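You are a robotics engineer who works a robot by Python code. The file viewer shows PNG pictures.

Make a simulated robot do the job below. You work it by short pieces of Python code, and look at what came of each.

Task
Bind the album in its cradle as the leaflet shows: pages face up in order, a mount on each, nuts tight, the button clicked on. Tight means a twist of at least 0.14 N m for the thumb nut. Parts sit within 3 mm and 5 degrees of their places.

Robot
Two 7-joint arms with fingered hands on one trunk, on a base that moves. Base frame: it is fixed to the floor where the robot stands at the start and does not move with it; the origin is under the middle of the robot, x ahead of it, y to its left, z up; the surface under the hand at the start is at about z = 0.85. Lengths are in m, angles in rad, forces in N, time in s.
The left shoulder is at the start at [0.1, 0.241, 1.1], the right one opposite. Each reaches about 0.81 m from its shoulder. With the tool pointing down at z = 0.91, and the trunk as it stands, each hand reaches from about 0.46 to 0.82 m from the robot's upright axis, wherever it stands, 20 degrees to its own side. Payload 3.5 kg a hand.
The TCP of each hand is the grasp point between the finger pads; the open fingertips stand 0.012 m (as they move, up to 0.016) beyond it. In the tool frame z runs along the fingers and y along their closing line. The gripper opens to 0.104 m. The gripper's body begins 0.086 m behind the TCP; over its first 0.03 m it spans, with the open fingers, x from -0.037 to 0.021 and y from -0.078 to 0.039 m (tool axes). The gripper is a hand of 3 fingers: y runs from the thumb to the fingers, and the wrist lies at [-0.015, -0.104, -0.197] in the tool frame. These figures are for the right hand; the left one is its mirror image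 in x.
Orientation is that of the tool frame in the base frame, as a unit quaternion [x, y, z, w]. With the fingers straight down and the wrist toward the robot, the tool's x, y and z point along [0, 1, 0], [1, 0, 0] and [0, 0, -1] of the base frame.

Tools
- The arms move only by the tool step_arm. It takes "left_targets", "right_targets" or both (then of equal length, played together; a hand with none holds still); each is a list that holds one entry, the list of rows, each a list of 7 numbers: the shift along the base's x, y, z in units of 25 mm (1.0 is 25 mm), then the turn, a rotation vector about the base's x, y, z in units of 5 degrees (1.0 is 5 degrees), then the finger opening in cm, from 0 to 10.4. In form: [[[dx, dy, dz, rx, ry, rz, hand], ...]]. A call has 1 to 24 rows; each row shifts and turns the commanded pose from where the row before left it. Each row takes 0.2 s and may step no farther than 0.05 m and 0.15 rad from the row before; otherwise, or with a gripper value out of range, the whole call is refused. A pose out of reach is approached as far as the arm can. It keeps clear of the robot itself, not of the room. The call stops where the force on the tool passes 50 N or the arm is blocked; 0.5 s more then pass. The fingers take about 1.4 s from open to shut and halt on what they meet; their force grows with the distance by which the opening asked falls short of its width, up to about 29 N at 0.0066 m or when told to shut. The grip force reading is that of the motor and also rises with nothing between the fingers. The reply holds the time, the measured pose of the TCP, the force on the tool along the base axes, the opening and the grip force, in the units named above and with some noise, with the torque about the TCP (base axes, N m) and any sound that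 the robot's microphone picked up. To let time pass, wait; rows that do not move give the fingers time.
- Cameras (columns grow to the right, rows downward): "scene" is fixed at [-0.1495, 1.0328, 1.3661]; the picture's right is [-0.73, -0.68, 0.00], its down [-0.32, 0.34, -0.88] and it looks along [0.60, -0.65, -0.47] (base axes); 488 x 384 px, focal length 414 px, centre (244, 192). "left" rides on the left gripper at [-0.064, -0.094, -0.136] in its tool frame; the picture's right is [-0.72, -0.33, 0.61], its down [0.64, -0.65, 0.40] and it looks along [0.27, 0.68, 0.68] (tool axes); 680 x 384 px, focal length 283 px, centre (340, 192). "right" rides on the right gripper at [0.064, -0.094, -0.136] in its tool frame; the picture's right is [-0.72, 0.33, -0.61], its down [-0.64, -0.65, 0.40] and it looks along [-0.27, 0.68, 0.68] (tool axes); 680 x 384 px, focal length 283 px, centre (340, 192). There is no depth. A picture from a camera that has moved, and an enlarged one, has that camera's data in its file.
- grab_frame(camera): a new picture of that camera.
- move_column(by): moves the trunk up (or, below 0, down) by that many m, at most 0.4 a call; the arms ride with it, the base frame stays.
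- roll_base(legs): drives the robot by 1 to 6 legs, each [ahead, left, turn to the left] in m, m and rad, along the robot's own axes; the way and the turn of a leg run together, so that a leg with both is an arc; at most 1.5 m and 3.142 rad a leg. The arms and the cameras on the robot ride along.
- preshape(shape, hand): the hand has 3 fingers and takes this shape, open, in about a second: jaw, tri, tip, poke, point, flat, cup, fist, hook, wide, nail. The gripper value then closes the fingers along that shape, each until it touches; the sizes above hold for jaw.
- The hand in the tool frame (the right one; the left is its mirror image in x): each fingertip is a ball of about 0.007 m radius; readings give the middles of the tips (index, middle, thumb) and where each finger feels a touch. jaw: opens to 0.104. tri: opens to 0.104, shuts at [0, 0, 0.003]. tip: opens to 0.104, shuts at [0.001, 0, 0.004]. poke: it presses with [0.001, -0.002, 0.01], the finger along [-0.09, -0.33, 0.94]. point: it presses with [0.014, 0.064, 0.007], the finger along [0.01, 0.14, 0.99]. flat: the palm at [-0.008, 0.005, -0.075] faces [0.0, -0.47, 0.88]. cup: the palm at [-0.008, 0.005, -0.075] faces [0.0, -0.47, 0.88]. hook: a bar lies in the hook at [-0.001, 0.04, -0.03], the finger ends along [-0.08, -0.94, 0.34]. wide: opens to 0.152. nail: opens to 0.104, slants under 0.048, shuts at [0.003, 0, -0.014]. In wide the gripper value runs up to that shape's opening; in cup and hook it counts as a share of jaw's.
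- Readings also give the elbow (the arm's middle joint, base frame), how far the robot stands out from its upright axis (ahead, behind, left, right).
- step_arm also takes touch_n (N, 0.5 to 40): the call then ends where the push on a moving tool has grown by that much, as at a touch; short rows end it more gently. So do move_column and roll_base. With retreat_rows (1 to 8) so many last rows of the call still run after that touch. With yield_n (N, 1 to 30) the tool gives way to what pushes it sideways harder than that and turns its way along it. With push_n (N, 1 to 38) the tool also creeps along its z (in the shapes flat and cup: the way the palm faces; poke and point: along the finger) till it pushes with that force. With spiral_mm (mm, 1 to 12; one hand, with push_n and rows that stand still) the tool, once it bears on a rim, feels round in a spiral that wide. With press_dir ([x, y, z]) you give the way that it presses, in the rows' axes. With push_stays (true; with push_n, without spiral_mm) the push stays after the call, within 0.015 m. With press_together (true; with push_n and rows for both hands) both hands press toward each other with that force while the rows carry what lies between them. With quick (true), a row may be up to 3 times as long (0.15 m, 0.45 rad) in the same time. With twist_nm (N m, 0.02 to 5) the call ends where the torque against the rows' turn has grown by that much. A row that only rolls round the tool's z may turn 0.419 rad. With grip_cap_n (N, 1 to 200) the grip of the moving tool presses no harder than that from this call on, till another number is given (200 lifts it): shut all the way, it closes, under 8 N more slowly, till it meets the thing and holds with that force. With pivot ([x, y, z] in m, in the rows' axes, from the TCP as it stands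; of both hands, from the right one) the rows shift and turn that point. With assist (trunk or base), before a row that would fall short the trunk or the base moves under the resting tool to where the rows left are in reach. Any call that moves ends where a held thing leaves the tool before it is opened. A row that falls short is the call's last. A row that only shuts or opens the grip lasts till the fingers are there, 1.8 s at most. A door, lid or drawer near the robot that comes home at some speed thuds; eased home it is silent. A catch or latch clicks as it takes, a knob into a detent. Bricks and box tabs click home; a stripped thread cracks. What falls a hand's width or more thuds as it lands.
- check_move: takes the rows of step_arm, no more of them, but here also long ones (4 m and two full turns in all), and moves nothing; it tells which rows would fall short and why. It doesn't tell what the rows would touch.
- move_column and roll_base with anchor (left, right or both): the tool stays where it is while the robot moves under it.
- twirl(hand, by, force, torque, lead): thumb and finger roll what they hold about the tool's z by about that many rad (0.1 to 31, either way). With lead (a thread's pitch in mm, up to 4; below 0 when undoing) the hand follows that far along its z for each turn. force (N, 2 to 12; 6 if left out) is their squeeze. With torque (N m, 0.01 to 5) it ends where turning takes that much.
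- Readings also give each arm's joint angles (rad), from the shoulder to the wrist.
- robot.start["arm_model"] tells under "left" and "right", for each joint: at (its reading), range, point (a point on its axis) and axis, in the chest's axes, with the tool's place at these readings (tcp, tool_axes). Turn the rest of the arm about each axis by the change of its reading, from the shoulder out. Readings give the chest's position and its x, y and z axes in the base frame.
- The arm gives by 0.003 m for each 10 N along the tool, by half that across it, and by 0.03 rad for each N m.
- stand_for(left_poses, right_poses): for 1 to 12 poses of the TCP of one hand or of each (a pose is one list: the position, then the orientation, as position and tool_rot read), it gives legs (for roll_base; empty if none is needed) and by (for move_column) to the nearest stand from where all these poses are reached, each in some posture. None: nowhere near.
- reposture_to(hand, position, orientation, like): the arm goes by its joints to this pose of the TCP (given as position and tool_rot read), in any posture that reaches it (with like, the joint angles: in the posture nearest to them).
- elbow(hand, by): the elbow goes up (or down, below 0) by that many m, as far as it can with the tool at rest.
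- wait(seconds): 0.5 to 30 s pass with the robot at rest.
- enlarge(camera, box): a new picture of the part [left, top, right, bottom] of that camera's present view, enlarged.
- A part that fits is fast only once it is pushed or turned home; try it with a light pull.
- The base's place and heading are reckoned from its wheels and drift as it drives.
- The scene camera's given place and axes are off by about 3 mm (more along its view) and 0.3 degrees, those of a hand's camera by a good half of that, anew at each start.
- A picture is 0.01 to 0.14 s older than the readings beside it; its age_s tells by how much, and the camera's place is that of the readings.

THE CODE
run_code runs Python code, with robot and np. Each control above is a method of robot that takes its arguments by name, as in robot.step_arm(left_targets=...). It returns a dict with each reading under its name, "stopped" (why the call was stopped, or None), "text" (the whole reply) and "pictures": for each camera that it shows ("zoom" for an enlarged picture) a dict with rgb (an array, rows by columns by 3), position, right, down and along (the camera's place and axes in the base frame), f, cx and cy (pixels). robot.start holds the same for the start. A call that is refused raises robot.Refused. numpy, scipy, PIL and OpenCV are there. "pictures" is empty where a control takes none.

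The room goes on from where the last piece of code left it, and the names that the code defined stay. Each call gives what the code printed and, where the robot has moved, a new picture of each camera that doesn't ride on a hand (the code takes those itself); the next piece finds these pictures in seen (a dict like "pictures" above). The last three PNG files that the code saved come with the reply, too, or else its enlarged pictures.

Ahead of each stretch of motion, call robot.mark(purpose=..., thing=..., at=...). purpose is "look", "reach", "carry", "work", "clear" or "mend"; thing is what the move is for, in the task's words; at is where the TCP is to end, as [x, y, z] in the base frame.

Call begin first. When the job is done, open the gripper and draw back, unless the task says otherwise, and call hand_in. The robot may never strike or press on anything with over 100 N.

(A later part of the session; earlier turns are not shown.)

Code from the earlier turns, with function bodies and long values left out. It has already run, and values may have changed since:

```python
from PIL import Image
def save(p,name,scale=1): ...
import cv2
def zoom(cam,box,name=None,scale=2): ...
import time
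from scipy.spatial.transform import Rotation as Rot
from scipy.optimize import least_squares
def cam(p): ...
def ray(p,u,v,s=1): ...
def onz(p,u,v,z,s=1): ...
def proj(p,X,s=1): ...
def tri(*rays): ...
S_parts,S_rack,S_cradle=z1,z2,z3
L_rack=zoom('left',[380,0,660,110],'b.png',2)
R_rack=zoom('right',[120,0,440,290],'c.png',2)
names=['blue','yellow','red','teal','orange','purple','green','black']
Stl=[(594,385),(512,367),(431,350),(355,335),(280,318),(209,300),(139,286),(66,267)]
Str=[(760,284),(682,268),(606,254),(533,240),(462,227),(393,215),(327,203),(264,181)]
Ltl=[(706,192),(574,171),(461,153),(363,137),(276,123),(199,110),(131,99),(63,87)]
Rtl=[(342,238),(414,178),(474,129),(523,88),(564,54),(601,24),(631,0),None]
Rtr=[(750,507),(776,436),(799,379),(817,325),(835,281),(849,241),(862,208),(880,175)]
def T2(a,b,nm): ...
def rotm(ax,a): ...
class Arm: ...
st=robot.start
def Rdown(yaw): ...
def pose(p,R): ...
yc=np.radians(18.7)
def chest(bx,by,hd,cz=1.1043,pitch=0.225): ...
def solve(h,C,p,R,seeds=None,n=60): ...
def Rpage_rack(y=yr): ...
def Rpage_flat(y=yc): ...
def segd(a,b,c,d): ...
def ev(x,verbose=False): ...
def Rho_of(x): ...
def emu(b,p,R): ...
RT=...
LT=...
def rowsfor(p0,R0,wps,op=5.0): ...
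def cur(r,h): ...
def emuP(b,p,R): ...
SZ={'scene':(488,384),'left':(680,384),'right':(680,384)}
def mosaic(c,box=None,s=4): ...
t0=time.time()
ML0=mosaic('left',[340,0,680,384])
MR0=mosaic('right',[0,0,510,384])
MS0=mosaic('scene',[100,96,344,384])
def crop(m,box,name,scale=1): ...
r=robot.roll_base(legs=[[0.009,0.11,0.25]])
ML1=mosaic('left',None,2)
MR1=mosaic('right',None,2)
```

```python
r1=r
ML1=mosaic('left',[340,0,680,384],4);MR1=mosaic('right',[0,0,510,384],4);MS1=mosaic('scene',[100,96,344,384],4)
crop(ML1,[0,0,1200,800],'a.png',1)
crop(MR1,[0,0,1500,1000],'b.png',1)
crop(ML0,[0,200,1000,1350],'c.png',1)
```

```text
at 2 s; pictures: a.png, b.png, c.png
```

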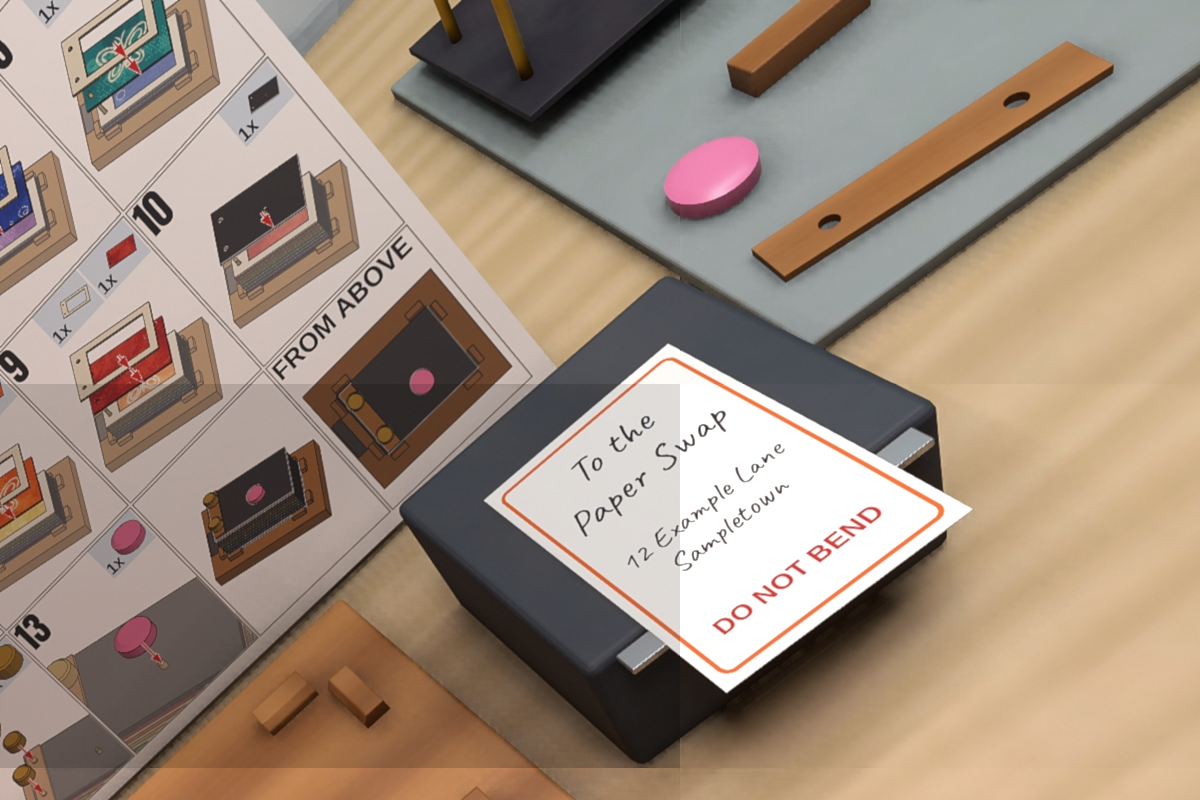

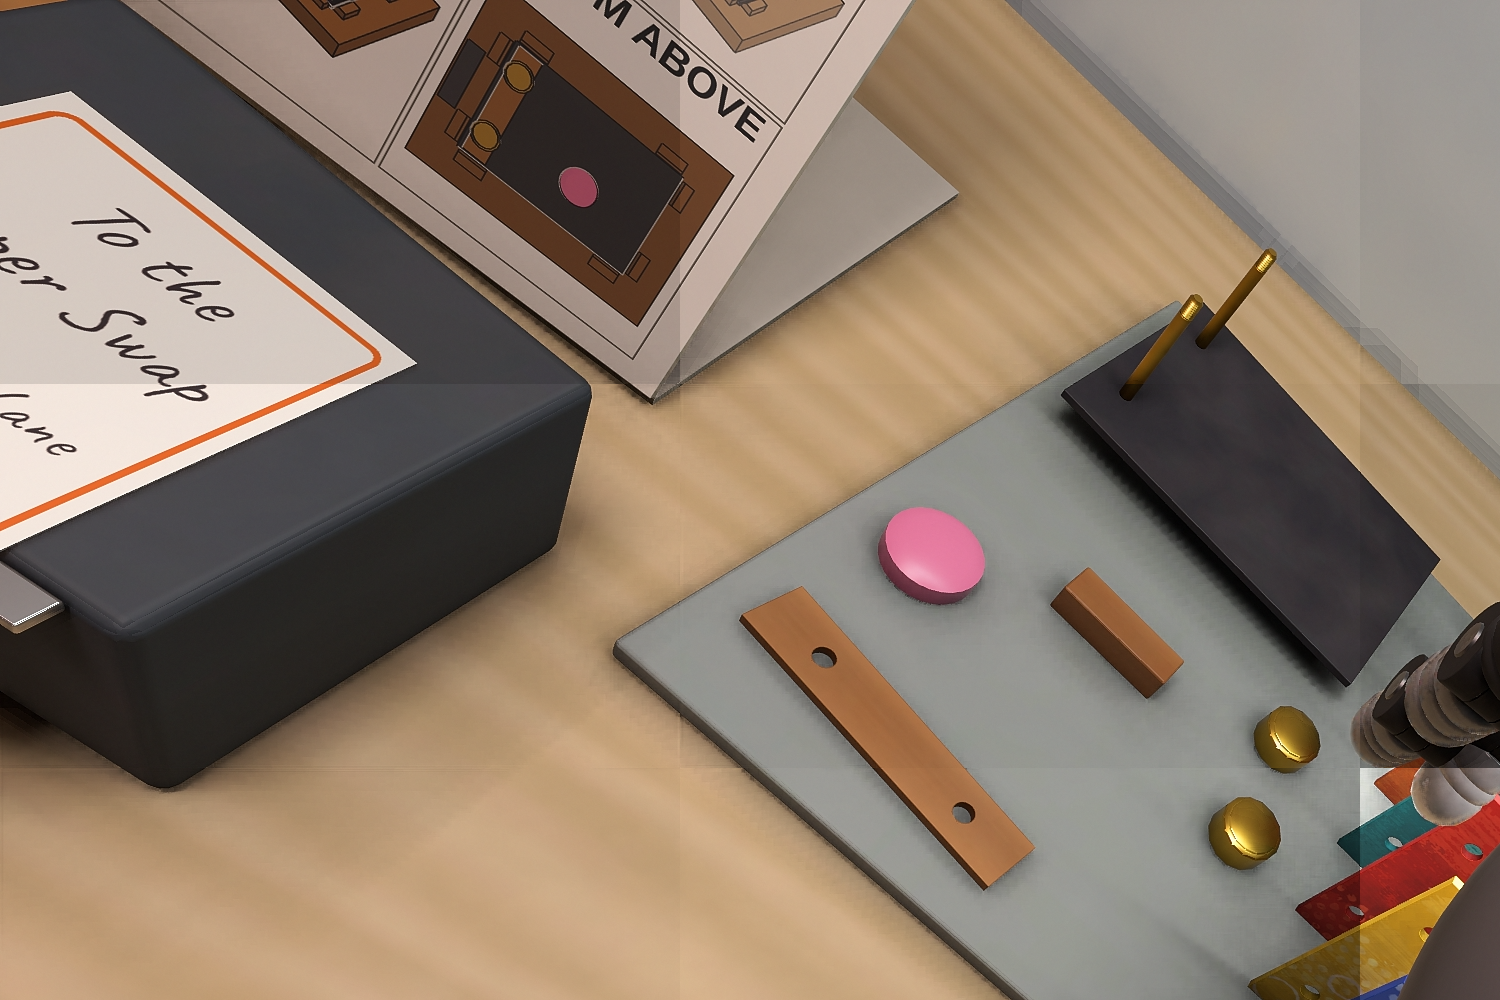

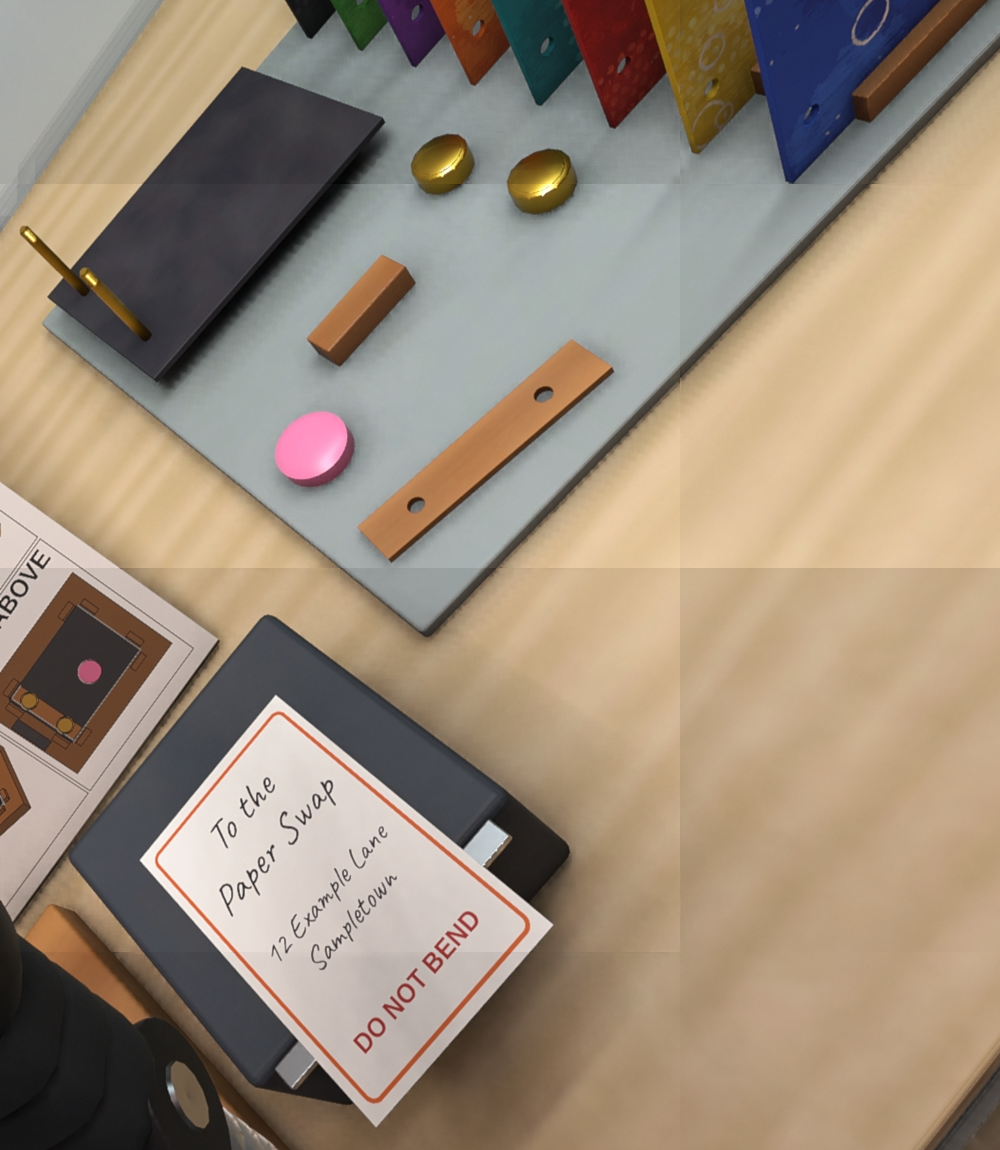

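```python
V={'ML0':ML0,'MR0':MR0,'MS':MS0,'ML1':ML1,'MR1':MR1}
for k,m in V.items(): m['stand']=0 if k in('ML0','MR0') else 1
for m,c in((S_rack,'scene'),(S_cradle,'scene'),(L_rack,'left'),(R_rack,'right')): m['name']=c;m['stand']=0 if c!='scene' else 1
V.update(Sr=S_rack,Lr=L_rack,Rr=R_rack)
CAL={'scene':np.zeros(6),'left':np.zeros(6),'right':np.zeros(6),'base':np.zeros(3)}
def corr(m,cal=None):
    cal=cal or CAL;c=cal[m['name']]
    Rc=np.array([m['right'],m['down'],m['along']],float).T;U,_,Vt=np.linalg.svd(Rc);Rc=U@Vt
    p=np.array(m['position'])+Rc@c[:3];Rc=Rc@Rot.from_rotvec(c[3:]).as_matrix()
    if m.get('stand',1)==0:
        b=cal['base'];Rz=rotm([0,0,1],b[2]);p=Rz@p+[b[0],b[1],0];Rc=Rz@Rc
    return dict(position=p,right=Rc[:,0],down=Rc[:,1],along=Rc[:,2],f=m['f'],cx=m['cx'],cy=m['cy'],rgb=m['rgb'],name=m['name'])
OBS={
'A':{'ML1':(668,344),'MR1':(417,363),'ML0':(276,895),'MS':(571,409)},
'B':{'ML1':(484,500),'MR1':(71,91),'ML0':(140,1060),'MS':(501,469)},
'C':{'ML1':(727,693),'ML0':(376,1327),'MS':(703,528)},
'D':{'ML1':(972,509),'ML0':(553,1126),'MS':(761,458)},
'h1':{'ML1':(829,221.5),'MR1':(824,657),'ML0':(416,705)},
'h2':{'ML1':(1016.5,99),'MR1':(963.5,812.5),'ML0':(543.5,594),'MS':(642,379)},
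'lb':{'ML1':(422,381),'MR1':(578.5,187),'ML0':(90,871),'MS':(374.5,456)},
'P1':{'ML1':(431,268),'MR1':(734,175),'ML0':(74,772),'MS':(372,383)},
'P2':{'ML1':(512,367),'MR1':(639,326),'ML0':(172,842),'MS':(421,466)},
'P3':{'ML1':(386,489),'MR1':(405,146),'ML0':(78,974),'MS':(353,527)},
'cv_f-':{'MR1':(1440,559),'ML0':(242,267),'MS':(386,236)},
'cv_n-':{'MR1':(1350,679),'ML0':(383,317),'MS':(506,267)},
'cv_f+':{'ML1':(409,49),'ML0':(48,496)},
'cv_n+':{'ML1':(532,113),'MR1':(1063,390),'ML0':(156,575)},
'tipn':{'MR1':(1196,298),'ML0':(85,470),'MS':(343,255)},
'tipf':{'MR1':(1270,252),'ML0':(24,428)},
'sp1':{'ML1':(2*707-1360,2*504),'MS':(208,891)},'sp2':{'ML1':(2*736-1360,2*559),'MS':(333,937)},
}
for i,n in enumerate(names):
    OBS[n+'tl']={'Sr':np.array(Stl[i])/2,'Lr':np.array(Ltl[i])/2}
    if Rtl[i] and i<6: OBS[n+'tl']['Rr']=np.array(Rtl[i])/2
    OBS[n+'tr']={'Sr':np.array(Str[i])/2,'Rr':np.array(Rtr[i])/2}
keys=list(OBS)
X0=np.array([tri(*[ray(V[v],*uv) for v,uv in OBS[k].items()])[0] for k in keys])
def unpack(x): return {'scene':x[0:6],'left':x[6:12],'right':x[12:18],'base':x[18:21]}
SIG=np.r_[[.002,.002,.004],[.004]*3,[.0012]*3,[.002]*3,[.0012]*3,[.002]*3,[.003,.003,.005]]
def resid(x):
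    cal=unpack(x);cv={k:corr(m,cal) for k,m in V.items()};X=x[21:].reshape(-1,3);out=[x[:21]/SIG]
    for k,P in zip(keys,X):
        for v,uv in OBS[k].items(): out.append((proj(cv[v],P)[0]-uv)/1.0)
    return np.concatenate(out)
sol=least_squares(resid,np.r_[np.zeros(21),X0.ravel()],loss='soft_l1',x_scale=0.001)
CAL=unpack(sol.x.copy());print({k:v*1000 for k,v in CAL.items()})
PT=dict(zip(keys,sol.x[21:].reshape(-1,3)))
for k in keys: print(k,PT[k],{v:np.round(proj(corr(V[v]),PT[k])[0]-uv,1).tolist() for v,uv in OBS[k].items()})
```

```text
{'scene': array([-0.6126, -0.282 ,  0.5441,  1.2576, -2.2656,  8.6098]), 'left': array([ 0.2331,  0.6992,  3.6429, -0.2712,  0.2604,  1.9315]), 'right': array([ 1.4822,  0.2879, -1.5138,  1.0249, -0.217 , -5.445 ]), 'base': array([-0.8841, -0.5679, -1.1117])}
A [0.4033 0.4453 0.925 ] {'ML1': [-0.4, -0.3], 'MR1': [-0.1, 0.6], 'ML0': [-0.1, 0.5], 'MS': [-0.3, -0.9]}
B [0.3845 0.519  0.9255] {'ML1': [-0.1, -0.7], 'MR1': [-0.4, 0.1], 'ML0': [0.0, -0.5], 'MS': [-0.4, 0.7]}
C [0.2735 0.4912 0.9243] {'ML1': [0.0, -0.2], 'ML0': [0.4, 0.4], 'MS': [-1.8, -0.3]}
D [0.2923 0.4174 0.9244] {'ML1': [0.2, 0.6], 'ML0': [-0.5, -0.5], 'MS': [0.7, -0.2]}
h1 [0.4717 0.3647 0.8616] {'ML1': [0.0, 0.1], 'MR1': [0.1, -0.3], 'ML0': [0.3, -0.0]}
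h2 [0.4747 0.3002 0.8615] {'ML1': [-0.1, 0.3], 'MR1': [0.4, -0.7], 'ML0': [0.5, 0.1], 'MS': [0.7, -0.0]}
lb [0.4923 0.5146 0.8895] {'ML1': [0.1, -0.2], 'MR1': [-0.0, -0.1], 'ML0': [0.3, -0.0], 'MS': [-0.2, 0.1]}
P1 [0.5182 0.49   0.9178] {'ML1': [-1.1, -0.0], 'MR1': [-0.2, 0.7], 'ML0': [-1.0, -0.3], 'MS': [1.8, 0.1]}
P2 [0.4915 0.4812 0.8685] {'ML1': [-0.5, -1.2], 'MR1': [-0.4, 0.3], 'ML0': [0.5, 0.1], 'MS': [-0.4, 0.1]}
P3 [0.4688 0.5505 0.8687] {'ML1': [-2.4, -0.1], 'MR1': [-0.2, 0.5], 'ML0': [-0.7, -0.7], 'MS': [2.8, 0.4]}
cv_f- [0.7601 0.2718 0.8751] {'MR1': [-1.5, -0.2], 'ML0': [1.4, -0.7], 'MS': [-1.5, -0.9]}
cv_n- [0.6471 0.2536 0.8766] {'MR1': [-0.3, 1.7], 'ML0': [-0.8, 0.1], 'MS': [-0.3, -1.3]}
cv_f+ [0.7331 0.4339 0.8748] {'ML1': [-0.5, -0.3], 'ML0': [0.5, 0.2]}
cv_n+ [0.6181 0.4141 0.8773] {'ML1': [0.4, 0.0], 'MR1': [0.9, -0.3], 'ML0': [0.0, 2.3]}
tipn [0.6453 0.4044 0.935 ] {'MR1': [0.3, 0.2], 'ML0': [0.0, 1.2], 'MS': [-0.1, -0.8]}
tipf [0.7085 0.415  0.9349] {'MR1': [0.6, -0.3], 'ML0': [0.5, 0.7]}
sp1 [0.3017 0.7715 0.8719] {'ML1': [-0.1, -0.1], 'MS': [0.1, 0.1]}
sp2 [0.245  0.7535 0.8724] {'ML1': [0.2, 0.2], 'MS': [-0.2, -0.2]}
bluetl [0.4813 0.186  0.9679] {'Sr': [1.1, 0.3], 'Lr': [0.2, 0.6], 'Rr': [0.9, -1.7]}
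bluetr [0.5081 0.026  0.9658] {'Sr': [0.1, 0.1], 'Rr': [0.1, -0.1]}
yellowtl [0.521  0.1926 0.9678] {'Sr': [0.4, 0.5], 'Lr': [0.2, 0.2], 'Rr': [0.6, -1.1]}
yellowtr [0.5475 0.0333 0.9669] {'Sr': [0.0, 0.0], 'Rr': [0.0, -0.0]}
redtl [0.5611 0.199  0.9674] {'Sr': [0.4, 0.7], 'Lr': [-0.0, -0.0], 'Rr': [0.3, -0.5]}
redtr [0.5879 0.039  0.9662] {'Sr': [0.2, 0.3], 'Rr': [0.2, -0.3]}
tealtl [0.6004 0.2056 0.9673] {'Sr': [-0.2, 0.0], 'Lr': [0.2, 0.0], 'Rr': [0.1, -0.2]}
tealtr [0.6265 0.0472 0.9674] {'Sr': [-0.0, -0.0], 'Rr': [-0.0, 0.0]}
orangetl [0.6399 0.2123 0.9674] {'Sr': [-0.2, 0.5], 'Lr': [0.5, -0.0], 'Rr': [0.2, -0.8]}
orangetr [0.6667 0.0531 0.9671] {'Sr': [-0.1, -0.1], 'Rr': [-0.1, 0.1]}
purpletl [0.6791 0.2188 0.9681] {'Sr': [-0.6, 1.1], 'Lr': [1.0, -0.6], 'Rr': [-0.1, -1.1]}
purpletr [0.7059 0.0603 0.9671] {'Sr': [-0.1, -0.3], 'Rr': [-0.2, 0.3]}
greentl [0.7158 0.227  0.9698] {'Sr': [-0.1, -0.1], 'Lr': [0.1, 0.1]}
greentr [0.7454 0.0663 0.9666] {'Sr': [-0.0, -0.1], 'Rr': [-0.1, 0.1]}
blacktl [0.7566 0.2352 0.972 ] {'Sr': [-0.0, -0.0], 'Lr': [0.0, 0.0]}
blacktr [0.7852 0.0708 0.971 ] {'Sr': [0.1, 0.3], 'Rr': [0.2, -0.2]}
at 2 s; pictures: none, as the robot has not moved
```

```python
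from scipy.ndimage import map_coordinates, gaussian_filter1d
from PIL import ImageDraw
def prep(m):
    if 'fimg' not in m:
        m['fimg']=cv2.GaussianBlur(np.asarray(m['rgb']).astype(np.float32),(0,0),0.7)
    return m['fimg']
def samp(img,pts):
    sh=pts.shape[:-1];P=pts.reshape(-1,2).astype(np.float32)-0.5
    out=np.stack([map_coordinates(img[:,:,c],[P[:,1],P[:,0]],order=1,mode='nearest') for c in range(3)],-1)
    return out.reshape(*sh,3)
def find_edges(img,uv,nrm,k,gmin=2.0,tl=1.5):
    s=np.arange(-k-1.5,k+1.51,0.25);tg=np.stack([-nrm[:,1],nrm[:,0]],1)
    prof=sum(samp(img,uv[:,None]+t*tg[:,None]+s[None,:,None]*nrm[:,None]) for t in(-tl,0,tl))/3
    prof=np.sqrt(np.maximum(prof,0)+8)*20
    g=np.linalg.norm(gaussian_filter1d(prof,2.5,axis=1,order=1,mode='nearest'),axis=2)*4
    pk=(g[:,1:-1]>=g[:,:-2])&(g[:,1:-1]>g[:,2:])&(np.abs(s[1:-1])<=k)[None]
    sc=np.where(pk,g[:,1:-1]*np.exp(-0.5*(s[1:-1]/(0.7*k))**2)[None],0)
    j=sc.argmax(1)+1;i=np.arange(len(uv));a,b,c=g[i,j-1],g[i,j],g[i,j+1]
    off=s[j]+0.25*np.clip(0.5*(a-c)/np.minimum(a-2*b+c,-1e-9),-1,1)
    ok=(sc.max(1)>0)&(b>gmin)
    return off,b,ok
# curves: function(params)->list of (points Nx3, tangents Nx3) ; selection is frozen per iteration
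def box_edges(size,n=14,margin=0.06):
    # returns unit samples: (pts in [-.5,.5]^3, tangent, two face normals)
    E=[]
    for ax in range(3):
        o=[i for i in range(3) if i!=ax]
        if size[ax]<0.008: continue
        m=max(3,int(n*size[ax]/0.1))
        for s1 in(-1,1):
            for s2 in(-1,1):
                P=np.zeros((m,3));P[:,ax]=np.linspace(-.5+margin,.5-margin,m);P[:,o[0]]=s1*.5;P[:,o[1]]=s2*.5
                E.append((P,np.eye(3)[ax],np.eye(3)[o[0]]*s1,np.eye(3)[o[1]]*s2))
    return E
def hits_box(o,X,c,R,size,shrink=0.0003):
    # is the segment o->X blocked by the box
    ol=(o-c)@R;Xl=(X-c)@R;d=Xl-ol;h=np.array(size)/2-shrink
    with np.errstate(divide='ignore',invalid='ignore'):
        t1=(-h-ol)/d;t2=(h-ol)/d
    tn=np.minimum(t1,t2).max(1);tf=np.maximum(t1,t2).min(1)
    return (tn<tf)&(tn<0.9995)&(tf>0)
def box_sel(c,R,size,campos,crease=False,n=14):
    Ps=[];Ts=[]
    for P,t,n1,n2 in box_edges(size,n):
        mid=c+R@(P.mean(0)*size);v=campos-mid;f1=(R@n1)@v>0;f2=(R@n2)@v>0
        if f1!=f2 or (crease and f1 and f2): Ps.append(P);Ts.append(np.tile(t,(len(P),1)))
    return np.vstack(Ps),np.vstack(Ts)
def measure(m,cv,X,T,k,mask=None,gmin=3.0):
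    uv=proj(cv,X);t=proj(cv,X+1e-4*T)-uv;t/=np.linalg.norm(t,axis=1)[:,None]+1e-12;nr=np.stack([-t[:,1],t[:,0]],1)
    H,W=m['rgb'].shape[:2]
    ins=(uv[:,0]>k+2)&(uv[:,0]<W-k-2)&(uv[:,1]>k+2)&(uv[:,1]<H-k-2)&((X-cv['position'])@cv['along']>0.02)
    if mask is not None:
        ui=np.clip(uv.astype(int),0,[W-1,H-1]);ins&=~mask[ui[:,1],ui[:,0]]
    off,g,ok=find_edges(prep(m),uv,nr,k,gmin)
    return uv+off[:,None]*nr,nr,ok&ins
def draw(m,cv,curves,name=None,box=None,scale=1,pts=None,pad=30,maxw=1300):
    allp=np.vstack([proj(cv,c) for c in curves])
    H,W=m['rgb'].shape[:2]
    if box is None: box=[max(0,allp[:,0].min()-pad),max(0,allp[:,1].min()-pad),min(W,allp[:,0].max()+pad),min(H,allp[:,1].max()+pad)]
    x0,y0,x1,y1=[int(b) for b in box];scale=min(scale,maxw/(x1-x0),1000/(y1-y0))
    im=Image.fromarray(m['rgb']).crop((x0,y0,x1,y1)).resize((int((x1-x0)*scale),int((y1-y0)*scale)),Image.BICUBIC);d=ImageDraw.Draw(im)
    for c in curves:
        p=(proj(cv,c)-[x0,y0])*scale-0.5
        if len(p)==1: d.line([(p[0,0]-5,p[0,1]),(p[0,0]+5,p[0,1])],fill=(0,255,0));d.line([(p[0,0],p[0,1]-5),(p[0,0],p[0,1]+5)],fill=(0,255,0))
        else: d.line([tuple(q) for q in p],fill=(0,255,0),width=1)
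    if pts is not None:
        for q in (pts-[x0,y0])*scale-0.5: d.ellipse([q[0]-1.5,q[1]-1.5,q[0]+1.5,q[1]+1.5],fill=(255,0,255))
    if name: im.save(name)
    return im
def box_curves(c,R,size):
    s=np.array(size)/2;q=np.array([[-1,-1],[1,-1],[1,1],[-1,1],[-1,-1]])
    return [c+(np.c_[q,np.full(5,z)]*s)@R.T for z in(1,-1)]
def circ(c,R,r,n=24):
    a=np.linspace(0,2*np.pi,n+1);return c+r*(np.c_[np.cos(a),np.sin(a),0*a])@R.T
def sheet(ims,name,cols=2):
    w=max(i.width for i in ims);h=max(i.height for i in ims);rows=(len(ims)+cols-1)//cols
    S=Image.new('RGB',(w*cols,h*rows))
    for i,im in enumerate(ims): S.paste(im,((i%cols)*w,(i//cols)*h))
    S.save(name)
# back cover
def cover_of(x): return x[:3],Rpage_flat(x[3]),x[4:7]
x=np.r_[(PT['cv_f-']+PT['cv_n-']+PT['cv_f+']+PT['cv_n+'])/4-[0,0,0.002],np.radians(9.6),0.164,0.114,0.004]
for k in(5,3,2):
    D=[]
    for v in('ML0','MR1','ML1','MS'):
        cv=corr(V[v]);c,Rr,sz=cover_of(x);P,T=box_sel(c,Rr,sz,cv['position'],crease=True)
        X=c+(P*sz)@Rr.T;uv,nr,ok=measure(V[v],cv,X,T@Rr.T,k)
        if v=='MS': ok&=P[:,0]>0.0
        D.append((cv,P[ok],uv[ok],nr[ok]))
    def f(x):
        c,Rr,sz=cover_of(x);return np.concatenate([((proj(cv,c+(P*sz)@Rr.T)-uv)*nr).sum(1) for cv,P,uv,nr in D])
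    s=least_squares(f,x,loss='cauchy',f_scale=0.7,x_scale=0.001);x=s.x;print(x,np.degrees(x[3]),np.median(np.abs(s.fun)),len(s.fun))
COV=x.copy()
sheet([draw(V[v],d[0],box_curves(*cover_of(x)),scale=1.5,pts=d[2]) for v,d in zip(('ML0','MR1','ML1','MS'),D)],'a.png')
```

```text
[0.6914 0.3432 0.8727 0.1688 0.1657 0.1147 0.0035] 9.673601960536182 0.28598023766085884 299
[0.6913 0.3432 0.8728 0.1691 0.1657 0.1147 0.0034] 9.686743812197264 0.24557433563316686 317
[0.6913 0.3432 0.8728 0.1687 0.1657 0.1147 0.0035] 9.667405849892152 0.23760569603338783 316
at 2 s; pictures: a.png
```

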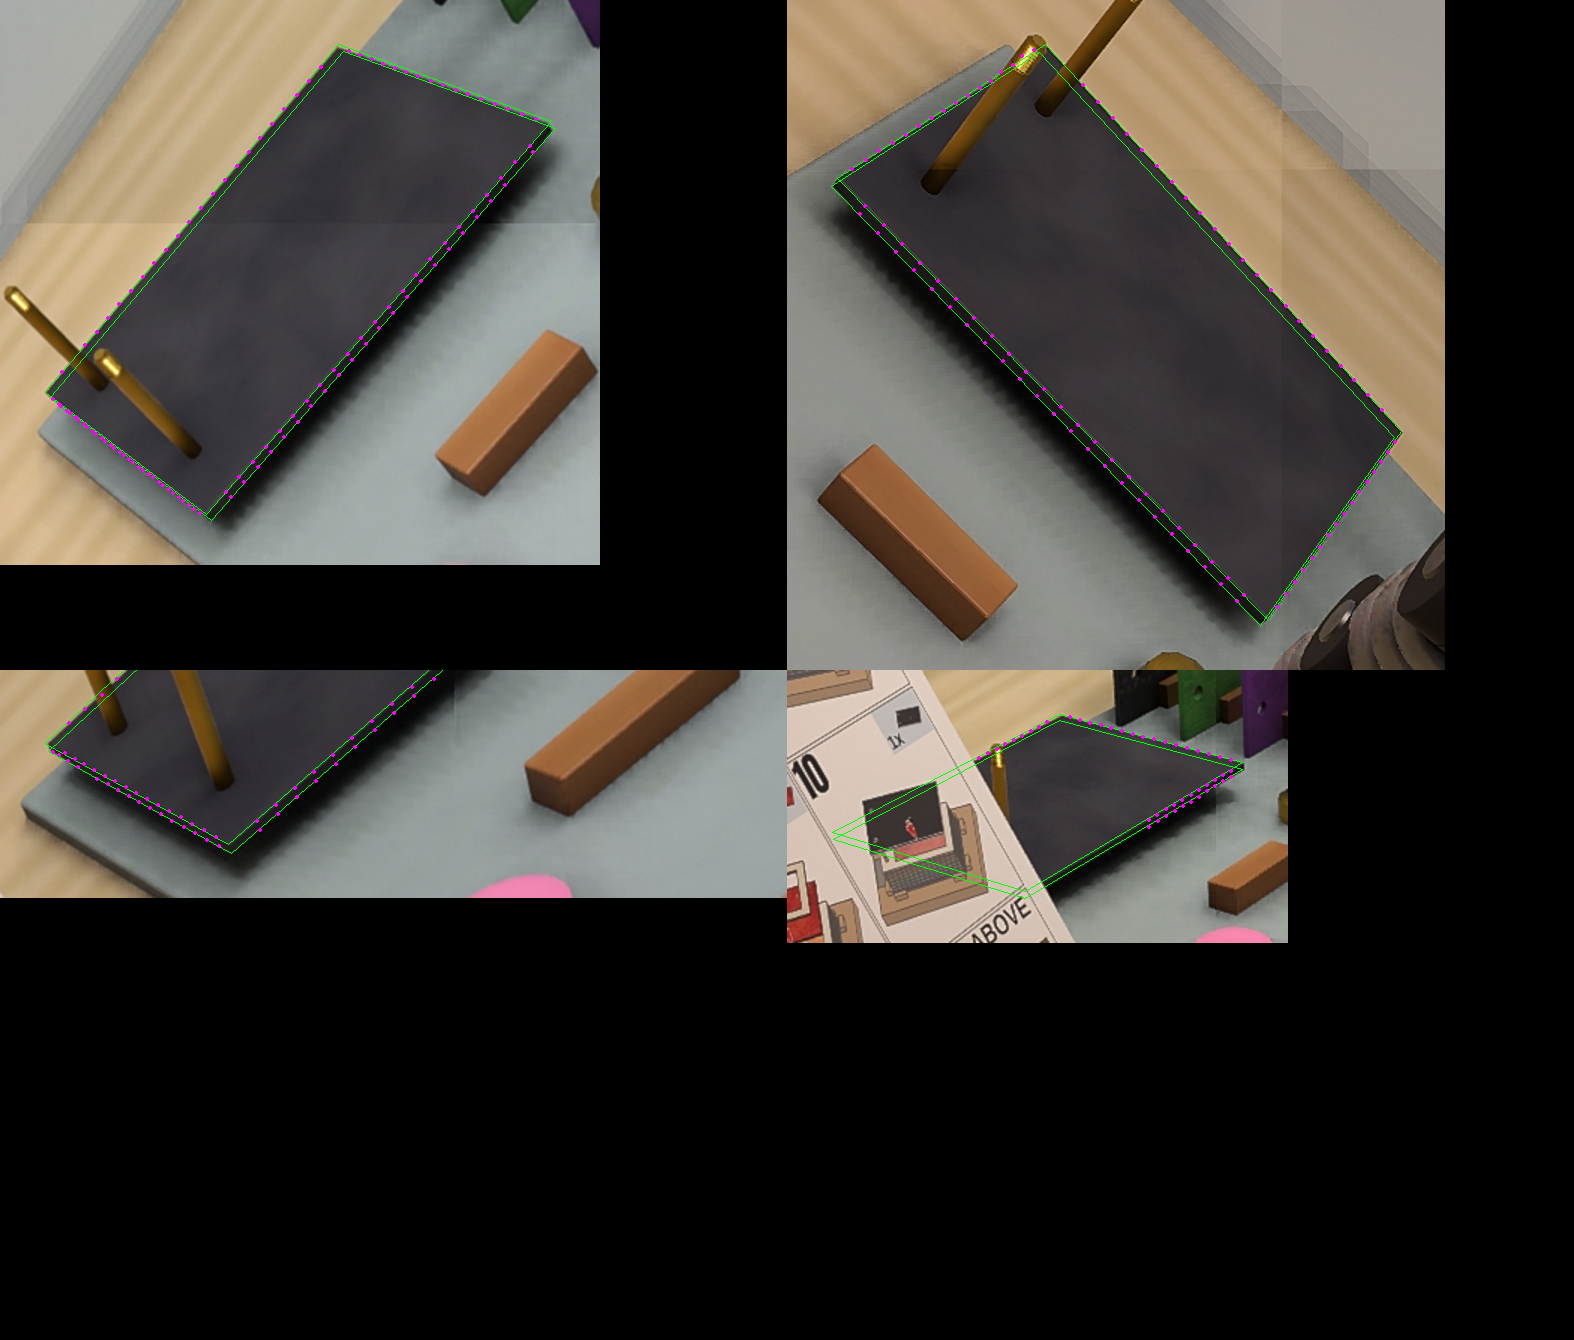

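```python
crop(MS0,[130,590,650,980],'a.png',2.5)
crop(ML1,[0,640,560,1220],'b.png',2)
```

```text
at 2 s; pictures: a.png, b.png
```

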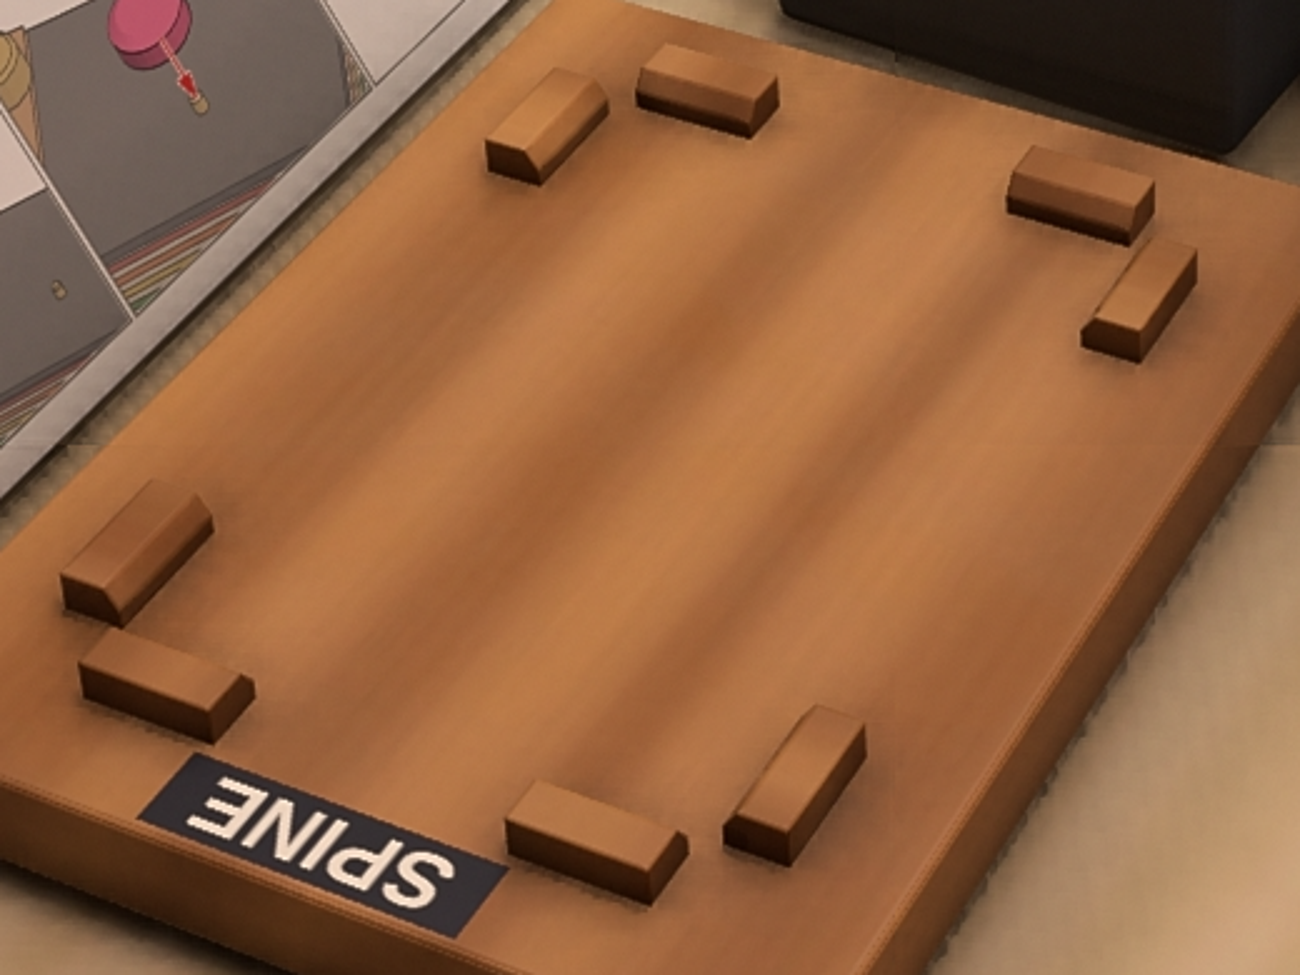

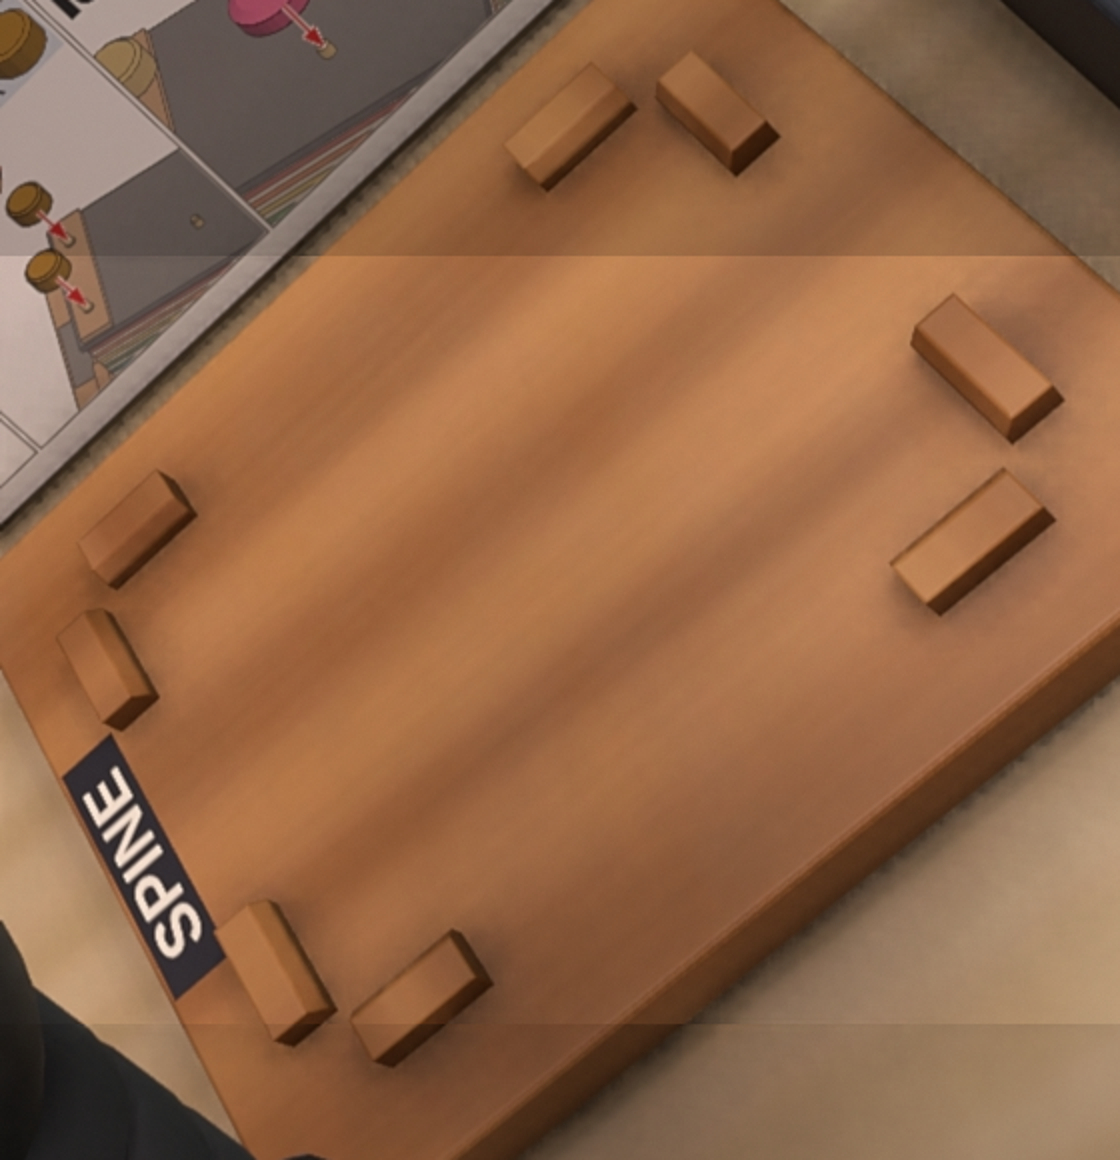

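```python
Sp=[((539,185),'u1','b'),((608,118),'u2','b'),((118,627),'-u2','b'),((213,535),'-u1','b'),((637,105),'a','w2'),((749,138),'a','w1'),((1007,211),'a','-w1'),((1129,245),'a','-w2'),((1082,346),'u1','-b'),((1140,363),'u1','-b-t'),((724,845),'-u2','-b'),((790,867),'-u2','-b-t'),((650,905),'-a-t','-w2'),((688,859),'-a','-w2'),((213,744),'-a-t','w1'),((254,698),'-a','w1')]
Lp=[((546,191),'u1','b'),((636,108),'u2','b'),((116,589),'-u2','b'),((197,513),'-u1','b'),((736,176),'a','w1'),((780,135),'a+t','w1'),((1012,443),'a','-w2'),((1064,399),'a+t','-w2'),((940,615),'u1','-b-t'),((1055,519),'u2','-b-t'),((390,1067),'-u2','-b-t'),((493,984),'-u1','-b-t'),((293,1046),'-a-t','-w2'),((336,1010),'-a','-w2'),((121,731),'-a-t','w1'),((159,698),'-a','w1')]
CRO=[('MS',np.array(p)/2.5+[130,590],a,b) for p,a,b in Sp]+[('ML1',np.array(p)/2+[0,640],a,b) for p,a,b in Lp]
def crad_res(x,cv):
    env=dict(zip(['a','b','t','u1','u2','w1','w2'],x[4:]));Rr=Rpage_flat(x[3])
    return np.concatenate([proj(cv[v],x[:3]+Rr@[eval(a,env),eval(b,env),0])[0]-uv for v,uv,a,b in CRO])
cv={k:corr(m) for k,m in V.items()}
s=least_squares(crad_res,[0.2986,0.668,0.872,yc,0.084,0.058,0.01,0.055,0.08,0.028,0.052],args=(cv,),x_scale=0.001);CRA=s.x;print(CRA,np.degrees(CRA[3]),np.std(s.fun))
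r=r1
Cp=np.array(r['chest position']);Cr=np.array(r['chest axes']).T;C=(Cp,Cr)
pc=COV[:3]+Rpage_flat(COV[3])@[-0.01,0,0]
for wps in ([([0.38,0.52,1.12],Rdown(0.22)),(pc+[0,0,0.09],Rdown(COV[3])),(pc,Rdown(COV[3]))],[([0.25,0.60,1.03],Rdown(0.22)),([0.4,0.48,1.02],Rdown(0.22)),(pc+[0,0,0.09],Rdown(COV[3])),(pc,Rdown(COV[3]))]):
    print(robot.check_move(left_targets=[rowsfor(*cur(r,'left'),wps,10.4)])['text'])
for p in (pc+[0,0,0.09],pc,[0.5,0.4,1.0],[0.35,0.5,1.0],[0.29,0.68,0.97]):
    print(p,solve('left',C,p,Rdown(0.2),seeds=[np.array([1.0,0.3,-0.5,1.2,0.3,-1.3,0.5])])[1:])
for k,uv in dict(lb=(0,0)).items():
    pass
print('leaflet corners',tri(ray(cv['MS'],190,22),ray(corr(V['ML1']),240,-20)), onz(cv['MR1'],652,402,0.853))
```

```text
[0.3041 0.6692 0.8711 0.3128 0.0835 0.0583 0.0115 0.0534 0.0792 0.0283 0.054 ] 17.92426125381557 0.5309430312565727
left hand would fall short: row 2, 3 (row 2: joint 2 at its end (1 is at the shoulder); short by 0.138 m and 0.017 rad; another posture of the arm reaches the last pose; with assist the robot looks for a place from which the rows are in reach)
left fingertips at the last pose, as now bent (base frame): [[0.747, 0.357, 0.871], [0.745, 0.374, 0.87], [0.631, 0.344, 0.872]]
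left hand would fall short: row 3, 4 (row 3: joint 1, 2 at its end (1 is at the shoulder); short by 0.123 m and 0.017 rad; another posture of the arm reaches the last pose; with assist the robot looks for a place from which the rows are in reach)
left fingertips at the last pose, as now bent (base frame): [[0.747, 0.357, 0.871], [0.745, 0.374, 0.87], [0.631, 0.344, 0.872]]
[0.6896 0.3531 0.9628] (array([ 1.7241,  0.0649, -1.0892,  0.8131,  0.8056, -1.328 ,  0.619 ]), np.float64(3.8898161582551145e-16), np.float64(0.4663166488062401))
[0.6896 0.3531 0.8728] (array([ 1.5341,  0.0671, -1.048 ,  0.8404,  0.6573, -1.2183,  0.6437]), np.float64(4.0971631196228766e-16), np.float64(0.4684875814818851))
[0.5, 0.4, 1.0] (array([ 1.977 ,  0.7497, -1.4663,  1.9386,  1.1886, -1.4675,  1.1493]), np.float64(4.84052394107407e-16), np.float64(0.5396668888816598))
[0.35, 0.5, 1.0] (array([ 1.6534,  1.3569, -0.9955,  2.3956,  1.3359, -1.5249,  0.9582]), np.float64(2.8976168834934355e-16), np.float64(0.11765460764888092))
[0.29, 0.68, 0.97] (array([-0.273 ,  1.2575,  0.9695,  2.057 ,  1.3932, -1.4569,  0.1834]), np.float64(2.7890783413143656e-16), np.float64(0.4563060098465379))
leaflet corners (array([0.6004, 0.508 , 1.0782]), [0.045255732527060596, 0.04525573252706046]) [0.4876 0.465  0.853 ]
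at 2 s; pictures: scene
```

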